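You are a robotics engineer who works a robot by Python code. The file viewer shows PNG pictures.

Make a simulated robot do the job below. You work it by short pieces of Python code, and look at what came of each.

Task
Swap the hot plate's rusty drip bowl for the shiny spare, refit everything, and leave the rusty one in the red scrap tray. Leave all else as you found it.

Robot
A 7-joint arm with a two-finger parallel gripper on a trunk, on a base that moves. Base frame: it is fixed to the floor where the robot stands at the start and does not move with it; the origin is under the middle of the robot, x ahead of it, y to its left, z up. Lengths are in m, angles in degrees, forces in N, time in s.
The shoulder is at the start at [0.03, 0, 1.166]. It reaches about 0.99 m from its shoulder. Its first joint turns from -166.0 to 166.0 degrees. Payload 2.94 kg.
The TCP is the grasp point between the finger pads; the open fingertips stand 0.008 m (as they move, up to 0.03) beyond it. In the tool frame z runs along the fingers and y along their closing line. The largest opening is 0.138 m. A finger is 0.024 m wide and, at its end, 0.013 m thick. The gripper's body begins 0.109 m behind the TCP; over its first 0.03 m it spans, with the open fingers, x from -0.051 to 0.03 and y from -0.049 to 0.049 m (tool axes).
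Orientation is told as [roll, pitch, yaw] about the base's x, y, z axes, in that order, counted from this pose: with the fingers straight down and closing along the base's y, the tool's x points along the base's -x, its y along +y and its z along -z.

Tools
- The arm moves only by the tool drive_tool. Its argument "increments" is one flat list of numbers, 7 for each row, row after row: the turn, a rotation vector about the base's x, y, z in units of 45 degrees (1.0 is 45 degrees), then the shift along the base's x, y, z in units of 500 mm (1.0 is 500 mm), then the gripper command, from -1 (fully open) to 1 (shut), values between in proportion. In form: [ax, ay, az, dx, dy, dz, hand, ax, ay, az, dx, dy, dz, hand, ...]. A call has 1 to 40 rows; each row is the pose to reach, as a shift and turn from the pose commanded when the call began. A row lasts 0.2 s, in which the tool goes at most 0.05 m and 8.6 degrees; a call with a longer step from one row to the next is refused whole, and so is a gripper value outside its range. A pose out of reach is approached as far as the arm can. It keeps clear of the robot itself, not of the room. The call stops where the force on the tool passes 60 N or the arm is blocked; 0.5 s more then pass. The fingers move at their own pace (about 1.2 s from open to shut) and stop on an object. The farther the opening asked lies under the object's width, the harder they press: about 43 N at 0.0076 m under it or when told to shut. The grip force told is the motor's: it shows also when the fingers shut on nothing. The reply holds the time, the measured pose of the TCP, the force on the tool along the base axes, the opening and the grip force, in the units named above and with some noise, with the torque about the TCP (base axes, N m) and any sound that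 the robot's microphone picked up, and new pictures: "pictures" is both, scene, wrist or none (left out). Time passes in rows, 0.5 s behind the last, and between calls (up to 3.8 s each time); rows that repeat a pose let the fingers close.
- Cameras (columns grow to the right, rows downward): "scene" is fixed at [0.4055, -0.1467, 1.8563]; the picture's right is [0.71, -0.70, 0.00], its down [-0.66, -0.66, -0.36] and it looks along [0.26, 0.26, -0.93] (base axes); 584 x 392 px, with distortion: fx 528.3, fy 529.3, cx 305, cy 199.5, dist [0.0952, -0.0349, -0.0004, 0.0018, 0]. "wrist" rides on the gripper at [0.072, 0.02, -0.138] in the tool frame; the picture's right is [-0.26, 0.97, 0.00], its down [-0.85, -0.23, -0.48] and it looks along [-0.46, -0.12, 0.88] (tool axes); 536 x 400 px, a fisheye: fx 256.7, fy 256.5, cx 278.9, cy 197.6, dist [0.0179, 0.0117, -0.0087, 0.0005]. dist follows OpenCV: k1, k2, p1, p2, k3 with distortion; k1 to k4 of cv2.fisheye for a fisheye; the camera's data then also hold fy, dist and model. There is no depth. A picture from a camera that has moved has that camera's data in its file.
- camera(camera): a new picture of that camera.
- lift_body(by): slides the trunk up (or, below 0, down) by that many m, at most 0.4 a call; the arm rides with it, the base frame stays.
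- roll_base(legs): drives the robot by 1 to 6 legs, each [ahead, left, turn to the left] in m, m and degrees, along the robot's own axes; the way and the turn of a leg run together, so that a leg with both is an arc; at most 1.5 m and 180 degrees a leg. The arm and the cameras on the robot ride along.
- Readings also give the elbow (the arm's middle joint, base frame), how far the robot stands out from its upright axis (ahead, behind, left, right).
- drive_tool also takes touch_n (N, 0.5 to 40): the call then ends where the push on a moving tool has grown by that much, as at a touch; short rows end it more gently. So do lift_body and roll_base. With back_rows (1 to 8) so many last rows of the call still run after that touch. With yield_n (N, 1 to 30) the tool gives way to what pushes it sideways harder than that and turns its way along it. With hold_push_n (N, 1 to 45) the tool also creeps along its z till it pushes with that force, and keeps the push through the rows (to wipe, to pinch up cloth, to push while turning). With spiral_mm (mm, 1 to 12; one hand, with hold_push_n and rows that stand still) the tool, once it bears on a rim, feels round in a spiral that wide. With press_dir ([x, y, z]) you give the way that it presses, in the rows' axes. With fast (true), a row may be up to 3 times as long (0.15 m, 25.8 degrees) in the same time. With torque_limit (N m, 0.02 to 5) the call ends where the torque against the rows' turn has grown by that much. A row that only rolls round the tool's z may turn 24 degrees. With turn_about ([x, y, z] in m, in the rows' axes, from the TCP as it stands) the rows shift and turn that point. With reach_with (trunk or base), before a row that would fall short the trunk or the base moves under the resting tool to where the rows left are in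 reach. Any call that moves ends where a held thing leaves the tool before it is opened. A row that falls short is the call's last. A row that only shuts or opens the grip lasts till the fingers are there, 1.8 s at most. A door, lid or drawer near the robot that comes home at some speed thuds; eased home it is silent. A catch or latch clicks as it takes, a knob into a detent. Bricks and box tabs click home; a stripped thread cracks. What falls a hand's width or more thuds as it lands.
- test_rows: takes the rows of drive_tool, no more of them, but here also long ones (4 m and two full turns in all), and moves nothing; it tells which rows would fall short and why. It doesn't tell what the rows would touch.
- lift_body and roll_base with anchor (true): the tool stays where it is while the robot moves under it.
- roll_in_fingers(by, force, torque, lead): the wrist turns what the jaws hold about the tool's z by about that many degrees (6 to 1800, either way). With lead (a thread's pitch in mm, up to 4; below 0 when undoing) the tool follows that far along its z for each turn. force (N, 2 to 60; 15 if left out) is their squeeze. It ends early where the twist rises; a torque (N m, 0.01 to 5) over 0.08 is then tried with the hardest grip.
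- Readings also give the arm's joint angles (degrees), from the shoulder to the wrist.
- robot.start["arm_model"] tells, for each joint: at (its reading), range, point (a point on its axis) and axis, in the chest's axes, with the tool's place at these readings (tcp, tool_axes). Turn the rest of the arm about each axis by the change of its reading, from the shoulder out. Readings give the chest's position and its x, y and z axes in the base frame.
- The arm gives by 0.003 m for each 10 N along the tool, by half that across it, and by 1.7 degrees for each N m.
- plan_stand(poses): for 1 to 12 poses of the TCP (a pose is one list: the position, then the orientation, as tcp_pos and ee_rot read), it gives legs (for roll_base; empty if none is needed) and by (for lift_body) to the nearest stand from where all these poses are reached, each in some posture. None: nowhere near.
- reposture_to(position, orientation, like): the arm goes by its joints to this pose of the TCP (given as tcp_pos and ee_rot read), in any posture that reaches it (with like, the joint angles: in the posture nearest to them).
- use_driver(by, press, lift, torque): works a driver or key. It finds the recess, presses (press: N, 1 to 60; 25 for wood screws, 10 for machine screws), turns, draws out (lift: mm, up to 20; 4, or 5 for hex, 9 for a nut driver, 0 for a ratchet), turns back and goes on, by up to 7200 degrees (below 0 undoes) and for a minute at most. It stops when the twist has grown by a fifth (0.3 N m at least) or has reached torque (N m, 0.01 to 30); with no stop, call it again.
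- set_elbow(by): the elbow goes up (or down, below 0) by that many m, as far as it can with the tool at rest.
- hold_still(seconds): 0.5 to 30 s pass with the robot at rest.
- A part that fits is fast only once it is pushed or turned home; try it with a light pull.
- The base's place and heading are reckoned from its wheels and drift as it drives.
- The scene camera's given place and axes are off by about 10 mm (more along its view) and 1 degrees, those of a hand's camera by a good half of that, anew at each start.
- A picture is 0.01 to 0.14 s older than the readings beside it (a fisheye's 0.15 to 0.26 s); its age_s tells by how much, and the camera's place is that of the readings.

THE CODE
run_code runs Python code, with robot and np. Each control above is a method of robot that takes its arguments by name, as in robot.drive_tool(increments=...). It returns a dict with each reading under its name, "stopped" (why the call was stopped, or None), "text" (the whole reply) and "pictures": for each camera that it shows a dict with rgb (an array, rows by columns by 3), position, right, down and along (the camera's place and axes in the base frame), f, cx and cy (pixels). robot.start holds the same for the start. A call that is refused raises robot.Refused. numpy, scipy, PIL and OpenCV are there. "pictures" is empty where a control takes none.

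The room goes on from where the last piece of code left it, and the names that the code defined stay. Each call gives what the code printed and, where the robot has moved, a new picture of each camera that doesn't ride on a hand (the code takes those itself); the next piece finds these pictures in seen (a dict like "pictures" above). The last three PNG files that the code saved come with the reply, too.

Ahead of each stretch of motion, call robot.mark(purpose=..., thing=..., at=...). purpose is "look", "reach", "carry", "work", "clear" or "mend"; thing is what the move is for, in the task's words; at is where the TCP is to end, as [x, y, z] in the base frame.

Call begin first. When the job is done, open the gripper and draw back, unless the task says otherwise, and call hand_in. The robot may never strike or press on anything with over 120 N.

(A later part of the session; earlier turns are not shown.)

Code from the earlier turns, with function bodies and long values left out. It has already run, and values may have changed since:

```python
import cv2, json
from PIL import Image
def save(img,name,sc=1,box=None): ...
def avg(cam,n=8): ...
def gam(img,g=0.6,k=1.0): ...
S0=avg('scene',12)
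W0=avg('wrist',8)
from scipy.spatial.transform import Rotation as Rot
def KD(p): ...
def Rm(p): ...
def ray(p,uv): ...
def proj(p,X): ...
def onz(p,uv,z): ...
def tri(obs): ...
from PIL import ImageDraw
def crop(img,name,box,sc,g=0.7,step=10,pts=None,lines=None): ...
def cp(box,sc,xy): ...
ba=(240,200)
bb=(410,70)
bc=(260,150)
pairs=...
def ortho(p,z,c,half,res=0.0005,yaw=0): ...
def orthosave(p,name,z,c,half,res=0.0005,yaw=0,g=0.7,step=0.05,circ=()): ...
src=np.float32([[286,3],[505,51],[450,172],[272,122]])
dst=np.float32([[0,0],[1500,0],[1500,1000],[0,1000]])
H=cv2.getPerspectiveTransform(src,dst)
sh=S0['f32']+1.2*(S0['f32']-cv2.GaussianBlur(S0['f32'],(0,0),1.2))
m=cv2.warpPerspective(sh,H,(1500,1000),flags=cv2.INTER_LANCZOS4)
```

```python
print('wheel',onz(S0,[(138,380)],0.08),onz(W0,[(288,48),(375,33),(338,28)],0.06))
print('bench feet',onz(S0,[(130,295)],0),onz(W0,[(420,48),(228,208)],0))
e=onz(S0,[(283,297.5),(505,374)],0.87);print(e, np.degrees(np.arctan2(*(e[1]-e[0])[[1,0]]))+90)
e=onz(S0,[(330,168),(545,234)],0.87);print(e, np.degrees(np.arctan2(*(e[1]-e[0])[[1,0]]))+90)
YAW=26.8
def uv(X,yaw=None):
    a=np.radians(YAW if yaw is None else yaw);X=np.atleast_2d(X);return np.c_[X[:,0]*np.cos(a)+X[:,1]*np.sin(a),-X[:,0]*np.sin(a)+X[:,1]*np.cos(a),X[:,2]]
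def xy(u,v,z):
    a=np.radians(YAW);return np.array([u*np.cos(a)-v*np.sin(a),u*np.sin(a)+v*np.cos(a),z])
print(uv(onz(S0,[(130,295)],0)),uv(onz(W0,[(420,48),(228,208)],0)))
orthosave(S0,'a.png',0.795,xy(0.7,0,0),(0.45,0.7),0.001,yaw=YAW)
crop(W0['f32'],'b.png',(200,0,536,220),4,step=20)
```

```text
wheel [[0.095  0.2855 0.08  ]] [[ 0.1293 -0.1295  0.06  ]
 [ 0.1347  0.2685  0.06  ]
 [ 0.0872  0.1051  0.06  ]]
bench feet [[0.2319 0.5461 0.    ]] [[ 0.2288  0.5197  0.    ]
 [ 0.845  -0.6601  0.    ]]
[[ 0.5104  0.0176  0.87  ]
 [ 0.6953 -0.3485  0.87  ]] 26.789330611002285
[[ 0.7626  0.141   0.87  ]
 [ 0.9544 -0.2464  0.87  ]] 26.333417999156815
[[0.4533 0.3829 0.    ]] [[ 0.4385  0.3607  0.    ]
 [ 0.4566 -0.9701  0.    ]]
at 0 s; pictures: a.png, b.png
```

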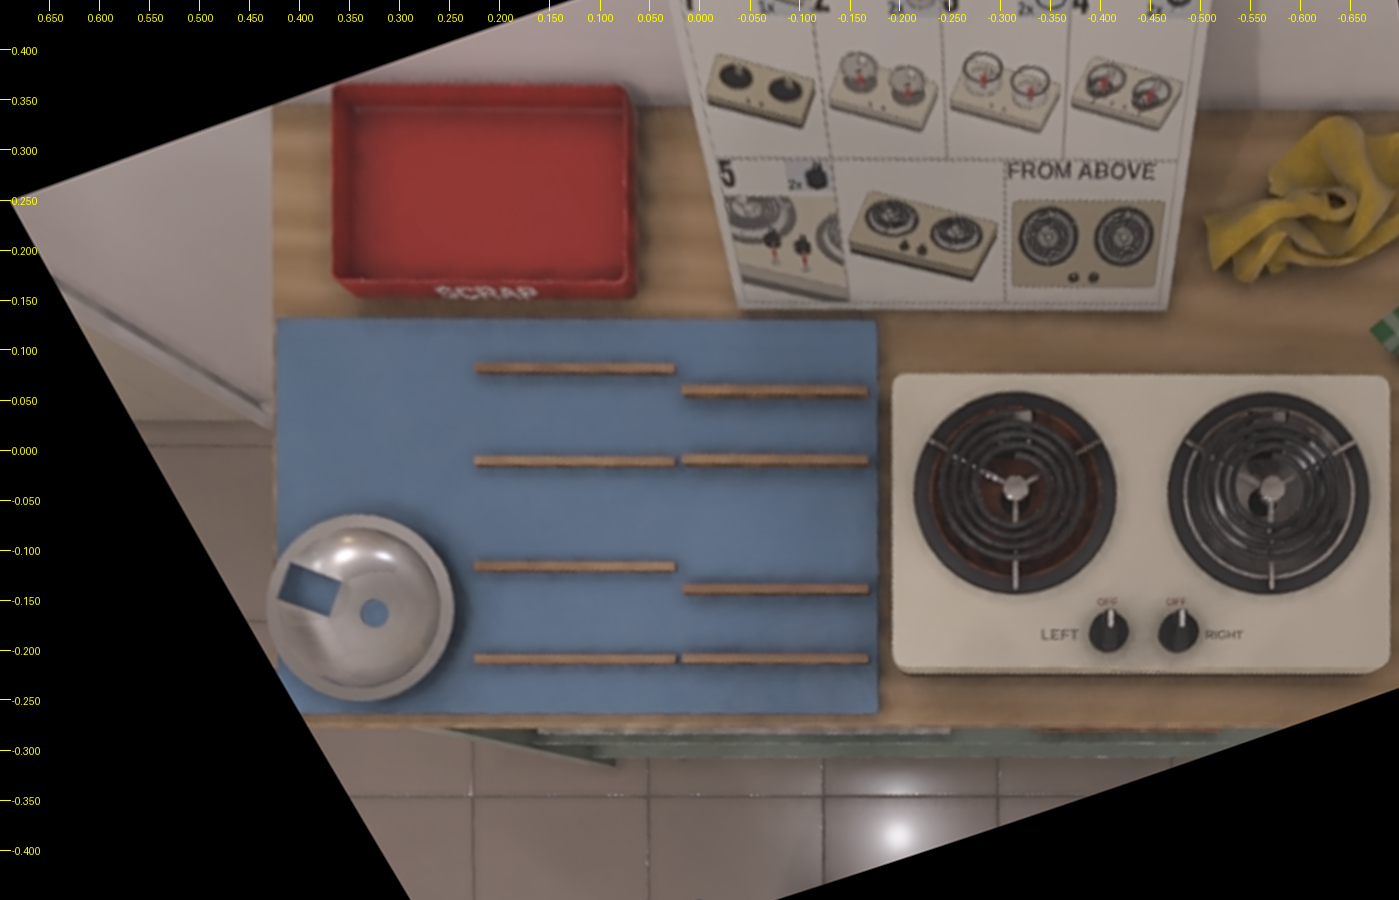

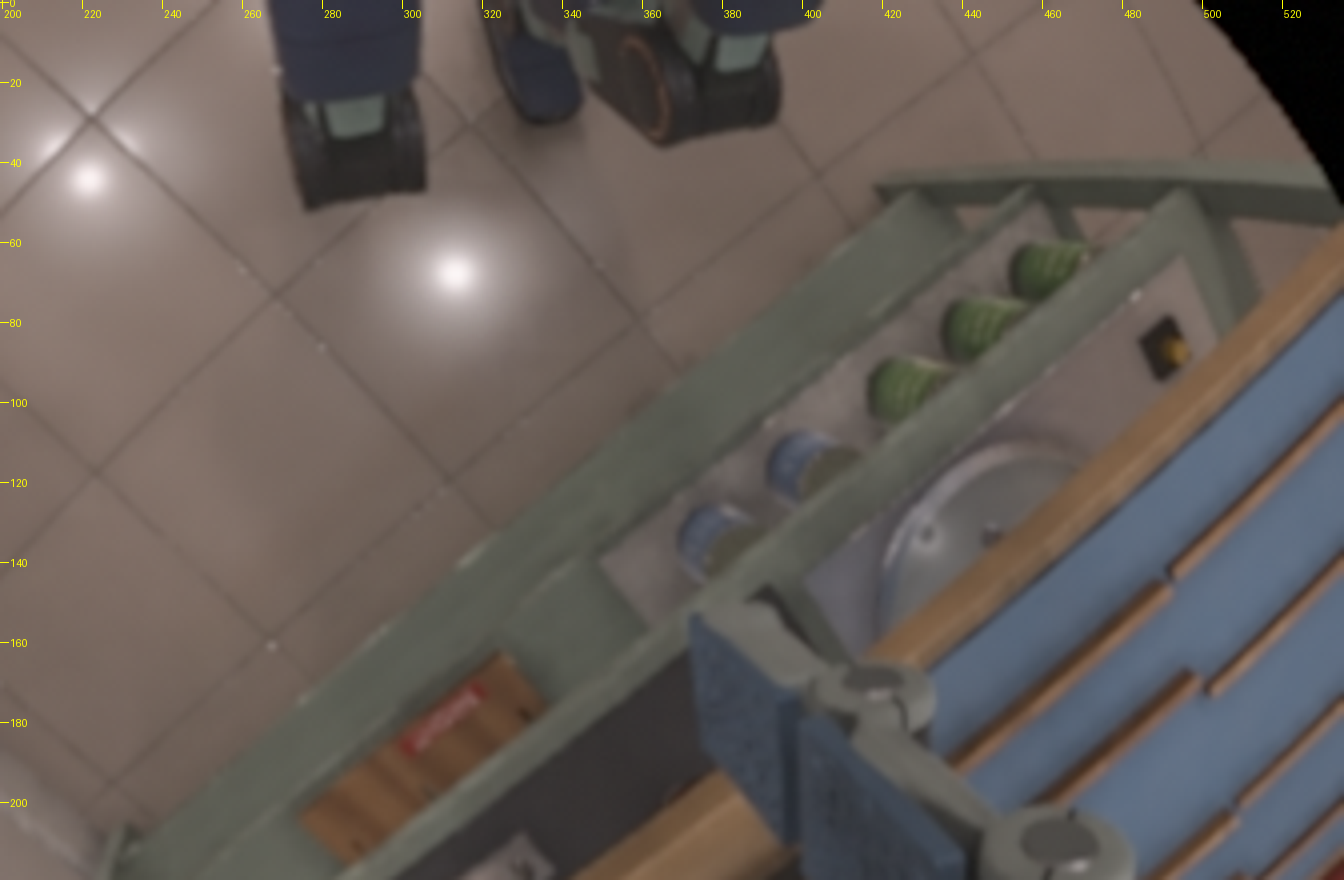

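```python
YAW=26.6
def show(r,keys=('time_s','tcp_pos','ee_rot','wrist_force','wrist_torque','width','grasp_force','stopped')):
    global last
    last=r
    print(r['text']); print('uv',uv(np.array(r['tcp_pos']))[0])
robot.mark(purpose='reach',thing='left coil of the hot plate',at=xy(0.385,-0.18,1.089).tolist())
r=robot.roll_base(legs=[[0.091,0.053,26.6]]); show(r)
S1=avg('scene',8);W1=avg('wrist',8)
print(S1['position'],S1['along'])
save(gam(W1['f32'],0.7),'a.png',2.5)
```

```text
time_s: 1.8
tcp_pos: [0.4249, 0.0092, 1.0899]
ee_rot: [0.0, 0.0, 26.5]
wrist_force: [0.2, -0.4, -0.6]
wrist_torque: [0.0, -0.03, 0.0]
width: 0.138
grasp_force: 0.0
joint angles: [37.5, -2.3, -1.9, 125.9, -0.2, 56.4, -39.4]
elbow: [0.1221, 0.082, 1.5249]
trunk travel left (down, up): [-0.386, 0.067]
robot x, y, heading: [0.0771, 0.0724, 26.5]
stands out: [0.336, 0.283, 0.283, 0.303]
chest position: [0.0759, 0.0718, 1.165]
chest axes: [[0.8953, 0.4455, 0.0004], [-0.4455, 0.8953, 0.0], [-0.0003, -0.0001, 1.0]]
uv [ 0.384  -0.182   1.0899]
[ 0.4055 -0.1467  1.8563] [ 0.2567  0.2592 -0.9311]
at 2 s; pictures: scene, a.png
```

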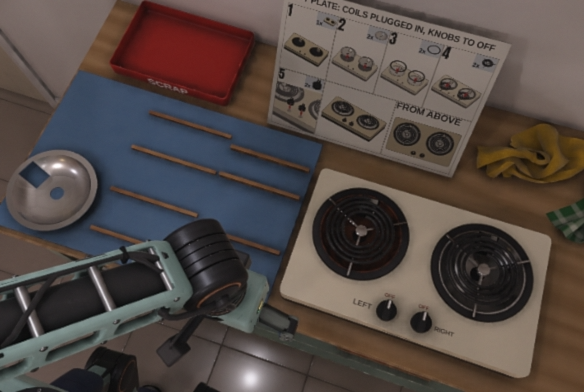

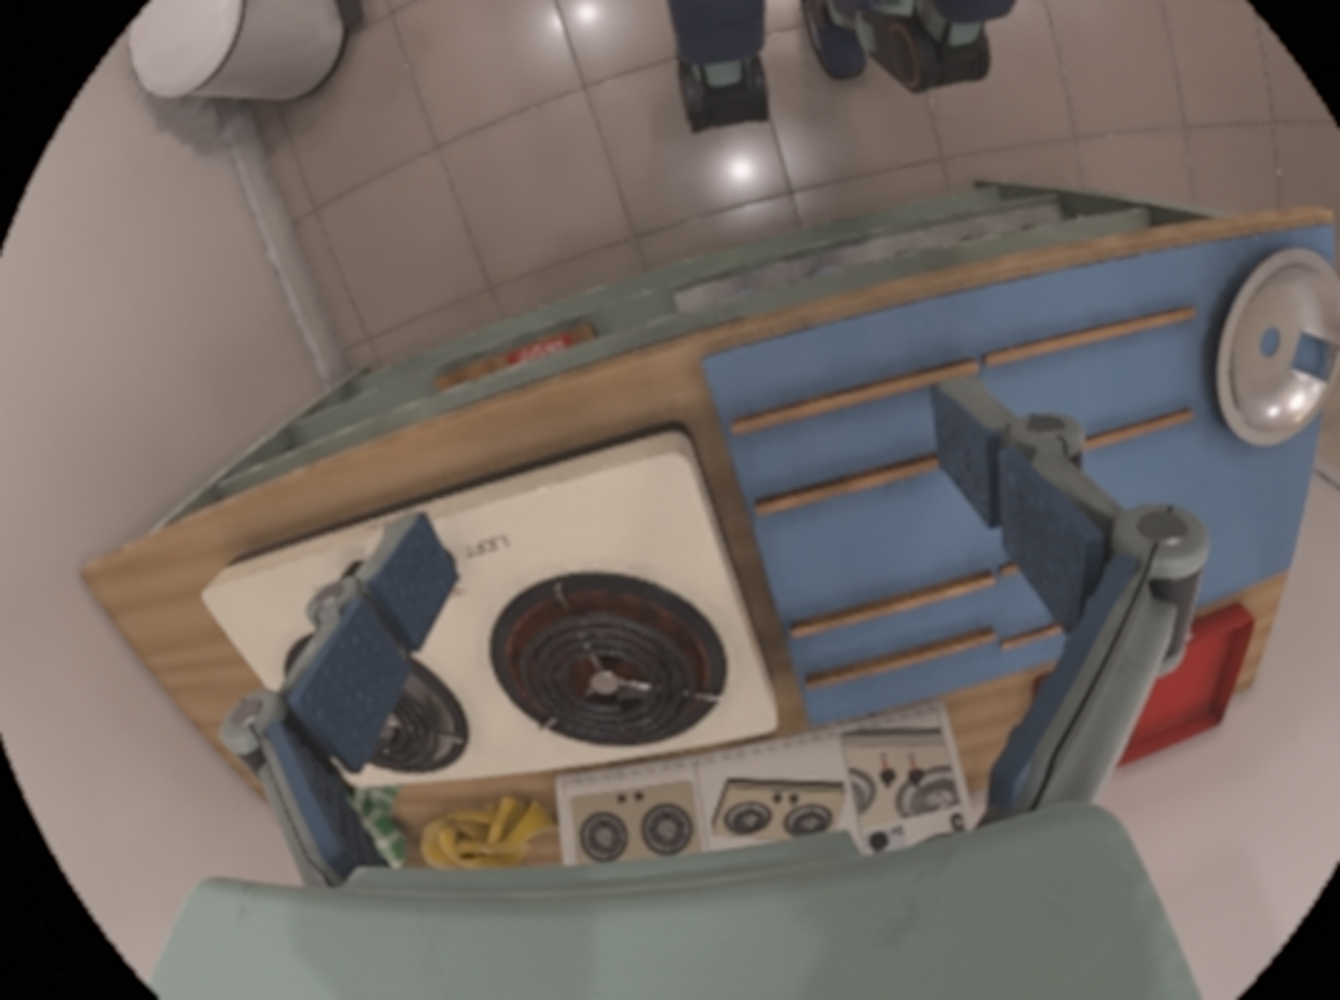

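```python
crop(W1['f32'],'a.png',(185,215,305,310),10,g=0.6)
crop(W1['f32'],'b.png',(470,90,536,190),10,g=0.8)
print(uv(tri([(W1,(241.5,272.5)),(S0,(361,229.5))])[0]))
```

```text
[[ 0.6295 -0.3165  0.8865]]
at 2 s; pictures: a.png, b.png
```

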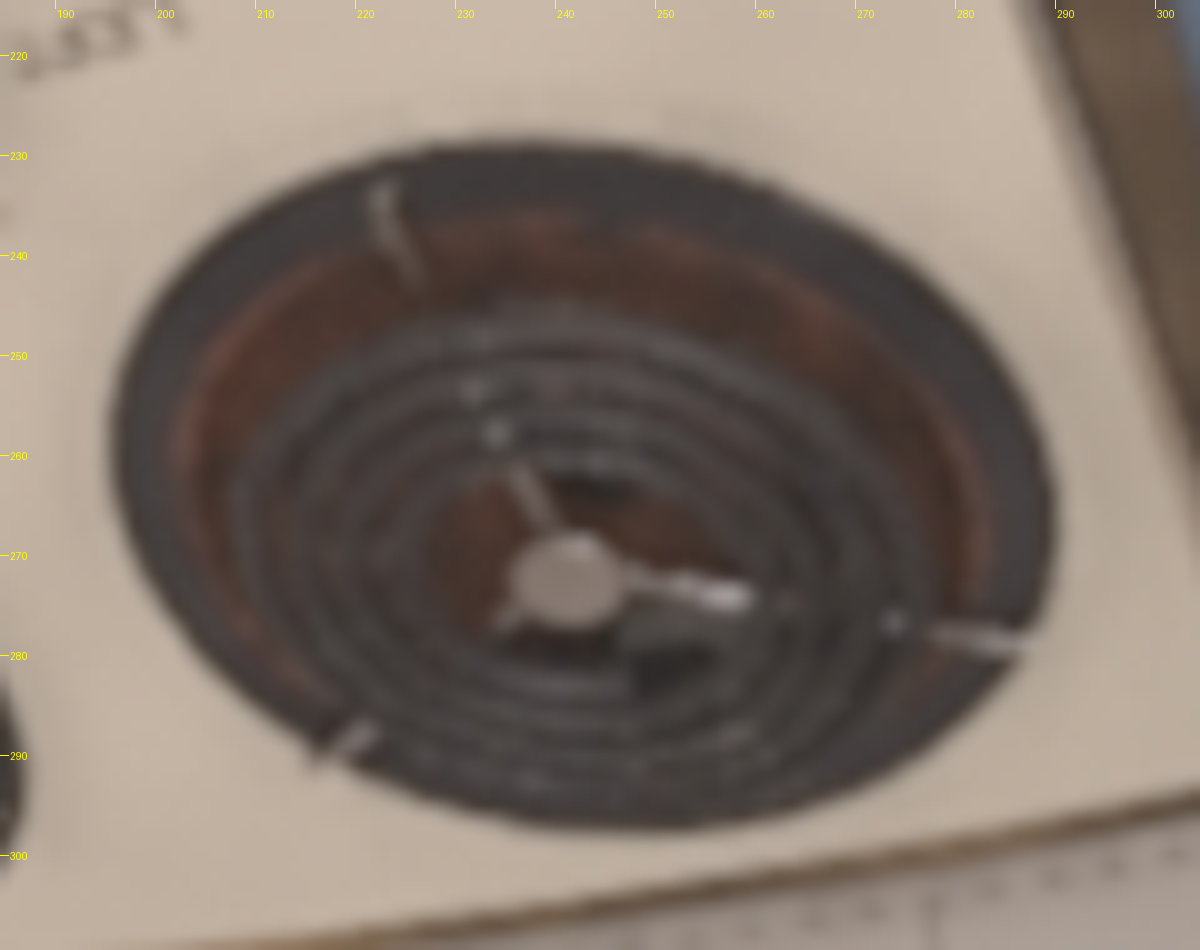

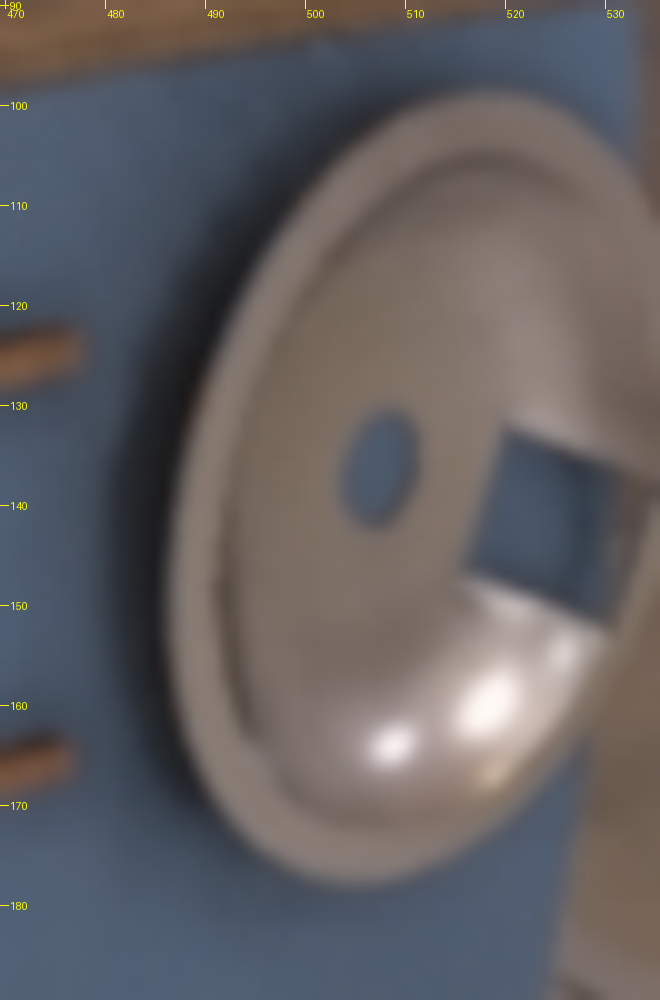

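```python
from scipy.spatial.transform import Slerp
from scipy.ndimage import gaussian_filter1d
def RB(yaw=0,pitch=0,roll=0):
    # orientation in bench frame: yaw about z, then pitch (about hand's closing axis), roll (about hand's forward axis)
    return Rot.from_euler('xyz',[roll,pitch,YAW+yaw],degrees=True)
def g_of(w): return float(np.clip(1-2*w/0.138,-1,1))
cmd={'p':np.array(last['tcp_pos']),'R':Rot.from_euler('xyz',last['ee_rot'],degrees=True),'g':-1.0}
def sync(r=None):
    r=r or last; cmd['p']=np.array(r['tcp_pos']);cmd['R']=Rot.from_euler('xyz',r['ee_rot'],degrees=True)
def plan(wps,step=0.04,astep=7.0,smooth=0.02,hold=0,ease=True,nmin=1):
    P=[cmd['p']];R=[cmd['R']];G=[cmd['g']]
    for w in wps:
        P.append(P[-1] if w[0] is None else np.array(w[0],float));R.append(w[1] if len(w)>1 and w[1] is not None else R[-1]);G.append(w[2] if len(w)>2 and w[2] is not None else G[-1])
    L=[max(np.linalg.norm(P[i+1]-P[i])/step,np.degrees((R[i+1]*R[i].inv()).magnitude())/astep,1e-3) for i in range(len(P)-1)]
    s=np.r_[0,np.cumsum(L)];N=600;ss=np.linspace(0,s[-1],N)
    rv=(Slerp(s,Rot.concatenate(R))(np.clip(ss,0,s[-1]))*cmd['R'].inv()).as_rotvec()
    D=np.c_[np.degrees(rv)/45,np.stack([np.interp(ss,s,np.array(P)[:,k]) for k in range(3)],1),np.interp(ss,s,G)]
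    D[:,3:6]=(D[:,3:6]-cmd['p'])/0.5
    if smooth and len(P)>2:
        sg=min(smooth/step/s[-1]*N,N/5);E=np.r_[2*D[0]-D[:0:-1],D,2*D[-1]-D[-2::-1]];D=gaussian_filter1d(E,sg,axis=0)[N-1:2*N-1]
    n=max(int(np.ceil(s[-1]+(1.4 if ease else 0))),nmin);v=np.ones(n)
    if ease and n>=4: v[0]=v[-1]=0.45;v[1]=v[-2]=0.85
    t=np.cumsum(v)/v.sum()*s[-1]
    rows=np.stack([np.interp(t,ss,D[:,k]) for k in range(7)],1);rows[:,6]=np.clip(rows[:,6],-1,1)
    if hold: rows=np.r_[rows,np.repeat(rows[-1:],hold,0)]
    return rows,(P[-1],R[-1],G[-1])
def go(wps,step=0.04,astep=7.0,smooth=0.02,hold=0,ease=True,nmin=1,test=False,**kw):
    rows,end=plan(wps,step,astep,smooth,hold,ease,nmin)
    if test: print(len(rows),robot.test_rows(increments=rows.ravel().tolist())['text']);return
    r=robot.drive_tool(increments=rows.ravel().tolist(),**kw); brief(r)
    cmd['p'],cmd['R'],cmd['g']=end
    if r['stopped']: sync(r)
    return r
def brief(r):
    global last
    last=r
    skip=('time_s','tcp_pos','ee_rot','wrist_force','wrist_torque','width','grasp_force','elbow','trunk','robot x','stands','chest')
    print('t',r['time_s'],'uvz',uv(np.array(r['tcp_pos']))[0],'rot',r['ee_rot'],'F(uvz)',uv(np.array(r['wrist_force']))[0].round(1),'T',uv(np.array(r['wrist_torque']))[0].round(2),'w',r['width'],'gf',r['grasp_force'])
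    print('   ',' | '.join(l for l in r['text'].split('\n') if not l.split(':')[0].strip() in skip and not l.startswith(('trunk','robot x','stands','chest'))))
robot.mark(purpose='reach',thing='left coil of the hot plate',at=xy(0.61,-0.312,0.975).tolist())
go([(xy(0.53,-0.27,1.04),RB()),(xy(0.61,-0.312,0.975),RB())])
W2=avg('wrist',8)
save(gam(W2['f32'],0.7),'a.png',2.5)
crop(W2['f32'],'b.png',(175,110,375,290),6,g=0.55)
```

```text
t 4.1 uvz [ 0.61   -0.3119  0.9748] rot [0.1, 0.3, 26.5] F(uvz) [-1.3  0.2 -0.7] T [-0.03 -0.02 -0.02] w 0.138 gf 0.0
    joint angles: [34.6, 44.0, -1.1, 77.8, 0.9, 58.4, -35.9] | joints allow a turn about the tool's z of: [240.0, -170.0]
at 4 s; pictures: scene, a.png, b.png
```

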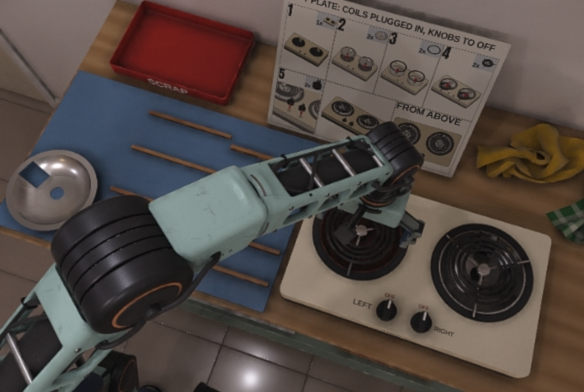

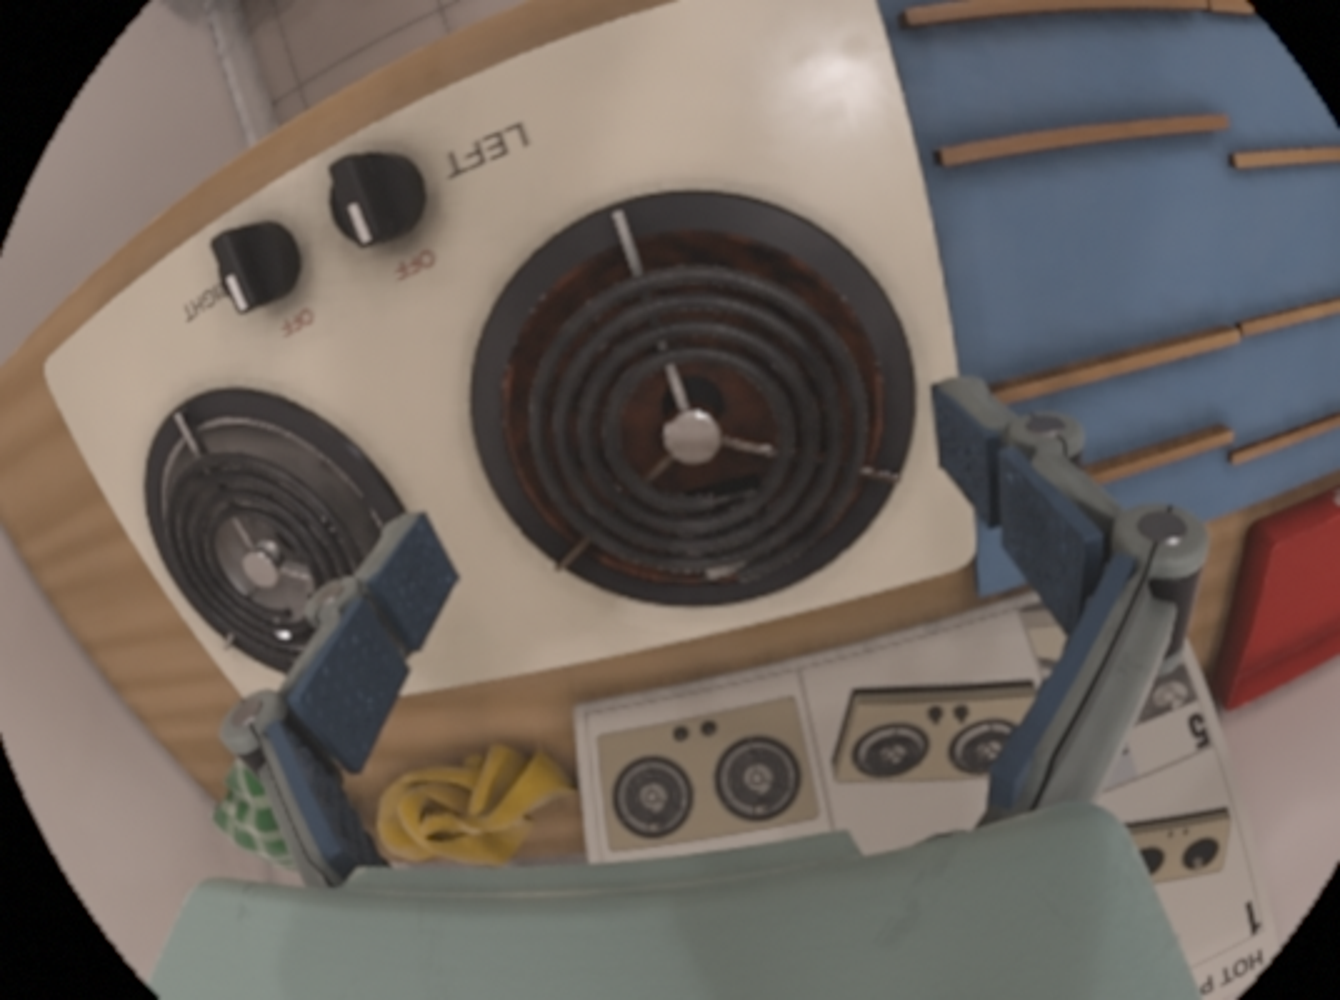

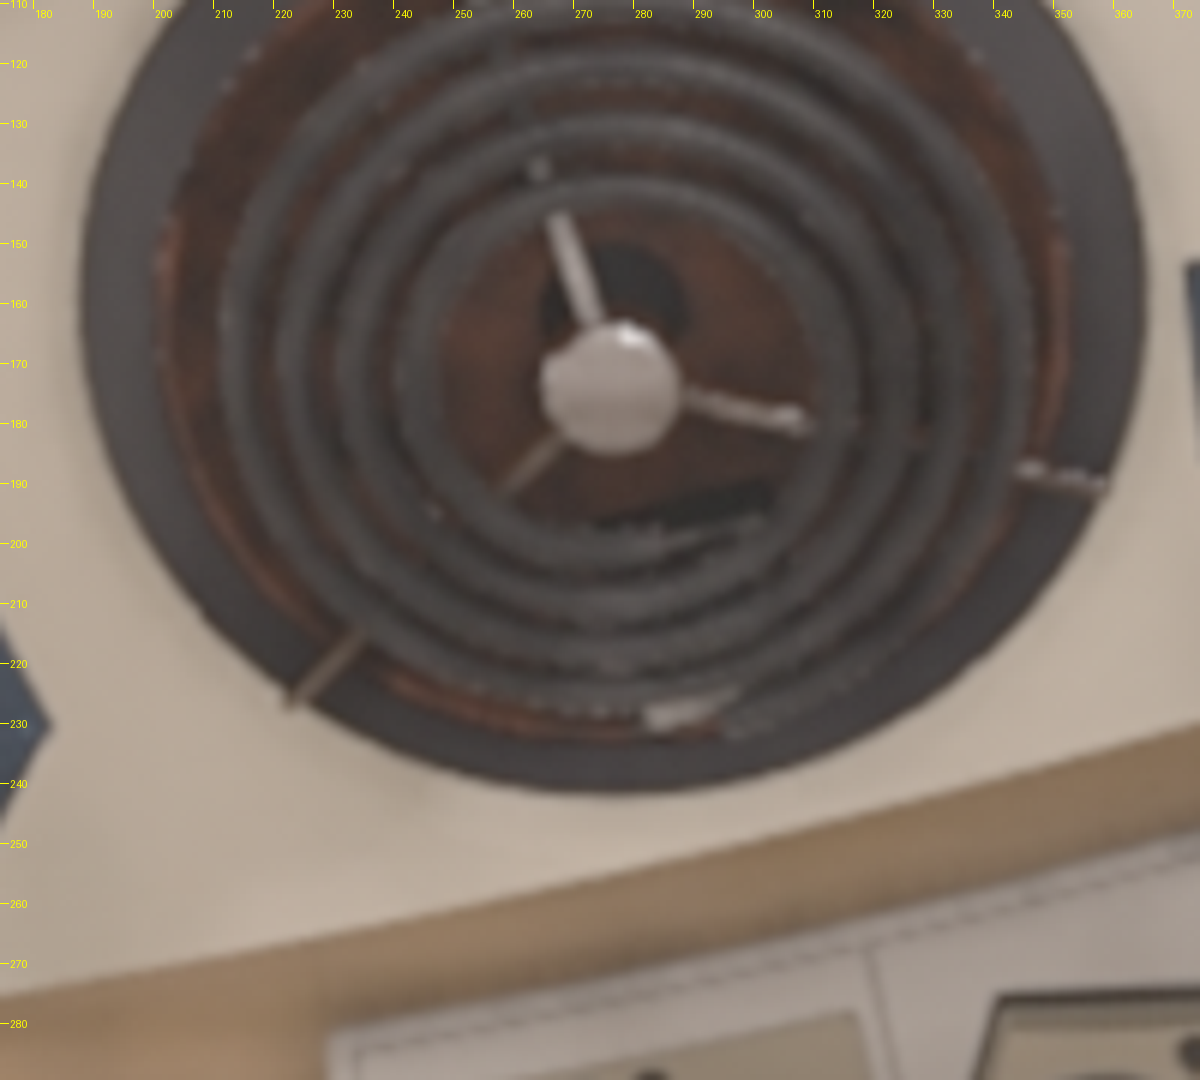

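```python
print(uv(tri([(W1,(241.3,272.7)),(W2,(276.3,174.3))])[0]))
print('front arm tip',uv(tri([(W1,(222.5,233)),(W2,(246.5,84.5))])[0]))
print('left arm tip',uv(tri([(W1,(287.5,278.7)),(W2,(358.5,190))])[0]))
print('right arm tip',uv(tri([(W1,(215.5,291)),(W2,(222.3,227))])[0]))
orthosave(W2,'a.png',0.884,xy(0.63,-0.316,0),(0.11,0.11),0.0002,yaw=YAW,g=0.55,step=0.01)
crop(W2['f32'],'b.png',(120,190,200,280),10,g=0.7,step=5)
crop(W1['f32'],'c.png',(360,135,440,225),10,g=0.7,step=5)
```

```text
[[ 0.6317 -0.3206  0.882 ]]
front arm tip [[ 0.5426 -0.3247  0.8692]]
left arm tip [[ 0.6728 -0.2418  0.8783]]
right arm tip [[ 0.684  -0.4011  0.8695]]
at 4 s; pictures: a.png, b.png, c.png
```

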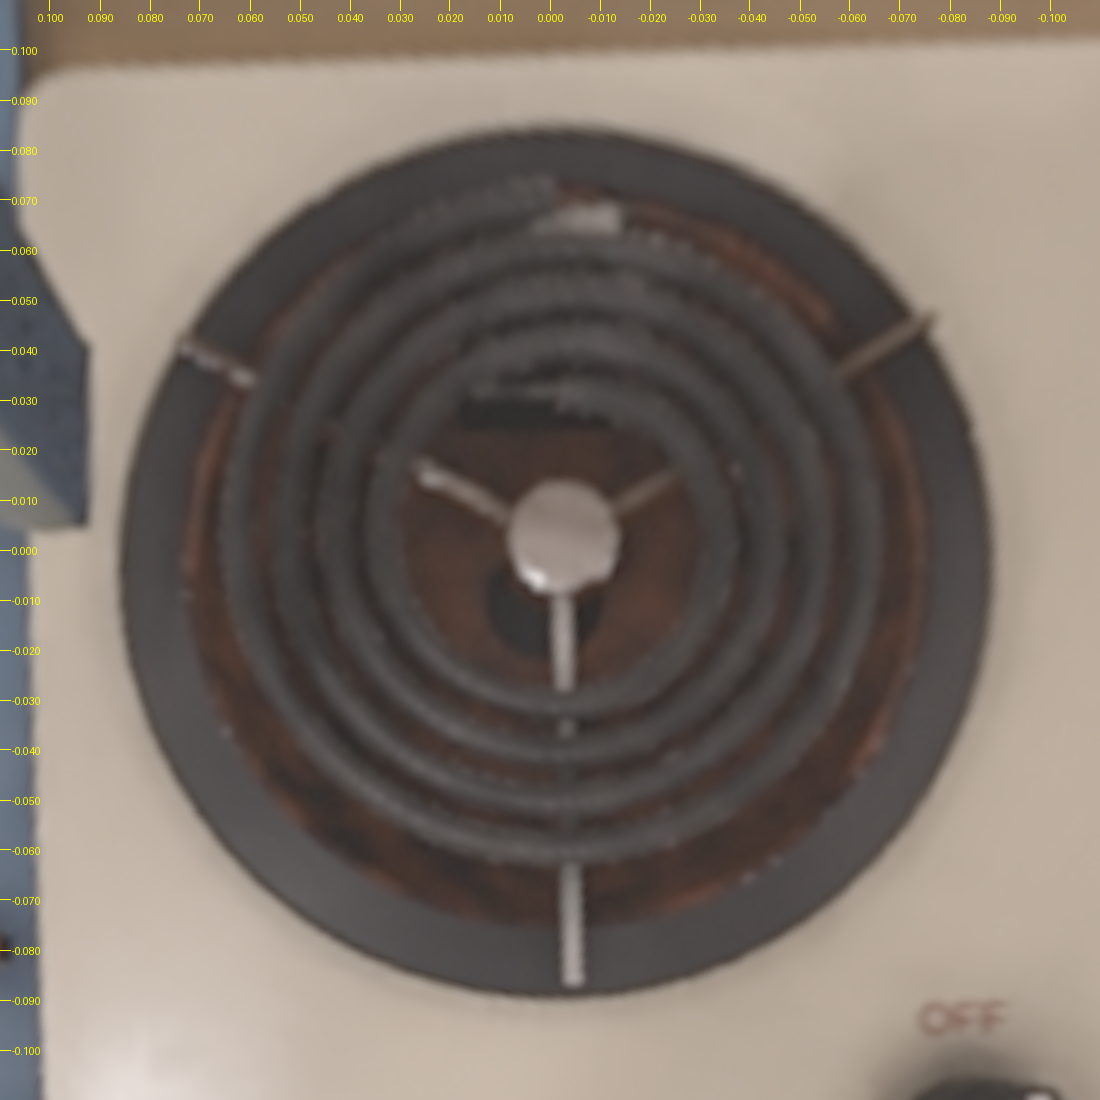

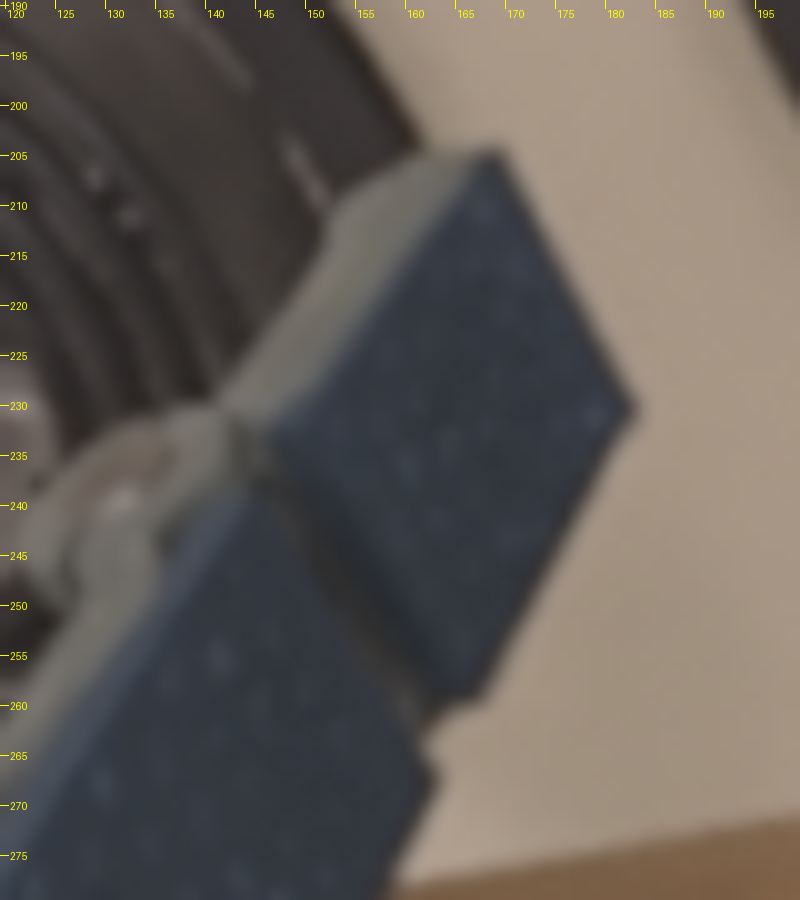

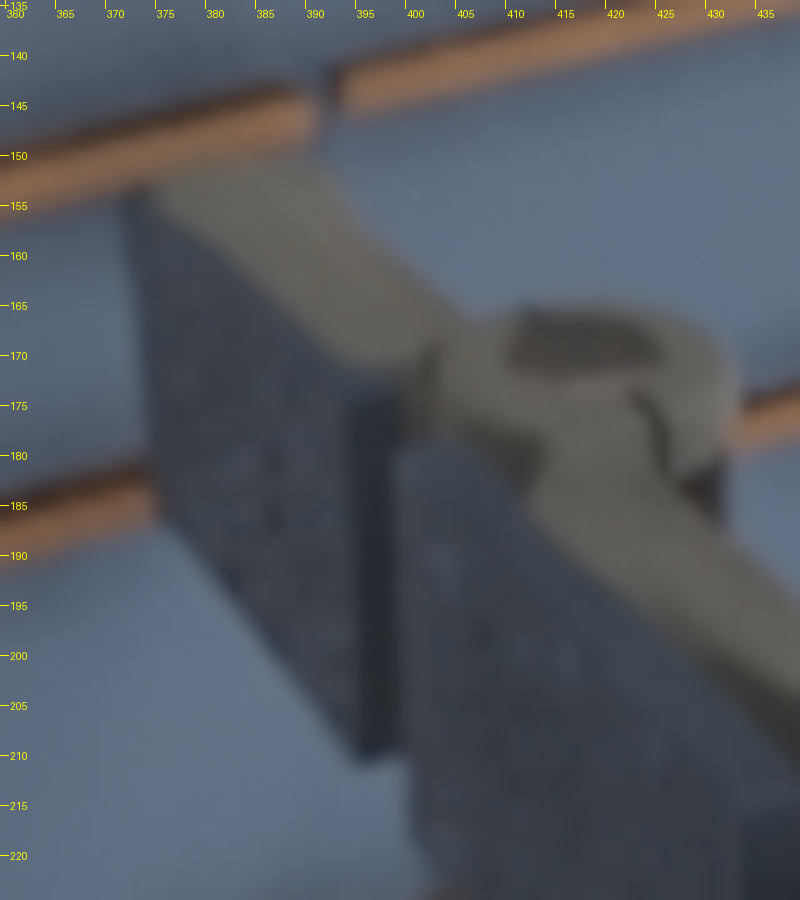

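```python
from scipy.optimize import least_squares
from scipy.ndimage import map_coordinates
# nominal wrist mount from first picture
R0=Rot.from_euler('xyz',robot.start['ee_rot'],degrees=True).as_matrix()@np.diag([-1,1,-1.])
Rct=Rm(robot.start['pictures']['wrist'])@R0   # rows: camera axes in tool frame
pct=R0.T@(robot.start['pictures']['wrist']['position']-np.array(robot.start['tcp_pos']))
print(Rct,pct)
rr=robot.camera(camera='wrist');print(rr.keys())
R2=Rot.from_euler('xyz',last['ee_rot'],degrees=True).as_matrix()@np.diag([-1,1,-1.])
print(Rm(W2)@R2,R2.T@(W2['position']-np.array(last['tcp_pos'])))
for i in range(3):
    q=robot.camera(camera='wrist')['pictures']['wrist'];print(q['position'],q['along'],q['right'])
TC=dict(W2);TC.update(position=np.array([0.072,0.02,-0.138]),right=Rct[0],down=Rct[1],along=Rct[2])
FT=np.array([[.012,-.069,.008],[-.012,-.069,.008],[.012,.069,.008],[-.012,.069,.008]]);FTuv=np.array([(169.3,203.8),(183.7,230.6),(371.3,153.5),(375.2,186)])
print(proj(TC,FT),FTuv)
print(onz(TC,FTuv,0.008))
```

```text
[[-0.2585  0.966   0.0013]
 [-0.8497 -0.2268 -0.476 ]
 [-0.4595 -0.1241  0.8795]] [ 0.0712  0.019  -0.1388]
dict_keys(['stopped', 'text', 'taken', 'pictures'])
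[[-0.2632  0.9647  0.0008]
 [-0.8477 -0.2309 -0.4775]
 [-0.4605 -0.1264  0.8786]] [ 0.071   0.0214 -0.1363]
[ 0.6127 -0.0182  1.1115] [ 0.4636  0.0917 -0.8812] [-0.1949  0.9808 -0.0005]
[ 0.6127 -0.0182  1.1115] [ 0.4636  0.0917 -0.8812] [-0.1949  0.9808 -0.0005]
[ 0.6127 -0.0182  1.1115] [ 0.4636  0.0917 -0.8812] [-0.1949  0.9808 -0.0005]
[[176.3444 200.0448]
 [190.406  228.0576]
 [380.3282 149.968 ]
 [383.4438 183.6744]] [[169.3 203.8]
 [183.7 230.6]
 [371.3 153.5]
 [375.2 186. ]]
[[ 0.0107 -0.0756  0.008 ]
 [-0.0129 -0.0752  0.008 ]
 [ 0.011   0.0628  0.008 ]
 [-0.0123  0.0631  0.008 ]]
at 4 s; pictures: none, as the robot has not moved
```

```python
pct=np.array([0.072,0.02,-0.138])
Rct=(Rct+Rm(W2)@R2)/2;U_,_,V_=np.linalg.svd(Rct);Rct=U_@V_
def fix(p,P,name=None):
    q=dict(p);R=Rm(p)
    if p['model']=='fisheye':
        Rt=R.T@Rct  # tool->base
        pos=p['position']+Rt@P['wt'];R=Rct@Rot.from_rotvec(P['wr']).as_matrix().T@Rt.T
    else:
        pos=p['position']+P['st'];R=R@Rot.from_rotvec(P['sr']).as_matrix().T
    if name and 'd'+name in P:
        d=P['d'+name];pos=pos+d[:3];R=R@Rot.from_rotvec(d[3:]).as_matrix().T
    q.update(position=pos,right=R[0],down=R[1],along=R[2]);return q
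def xyN(A):
    a=np.radians(YAW);A=np.atleast_2d(A);return np.c_[A[:,0]*np.cos(a)-A[:,1]*np.sin(a),A[:,0]*np.sin(a)+A[:,1]*np.cos(a),A[:,2]]
crop(W1['f32'],'a.png',(260,70,536,310),5,g=0.8)
crop(W2['f32'],'b.png',(330,0,536,290),4.5,g=0.8)
crop(S0['f32'],'c.png',(0,55,335,320),4.5,g=0.8)
```

```text
at 4 s; pictures: a.png, b.png, c.png
```

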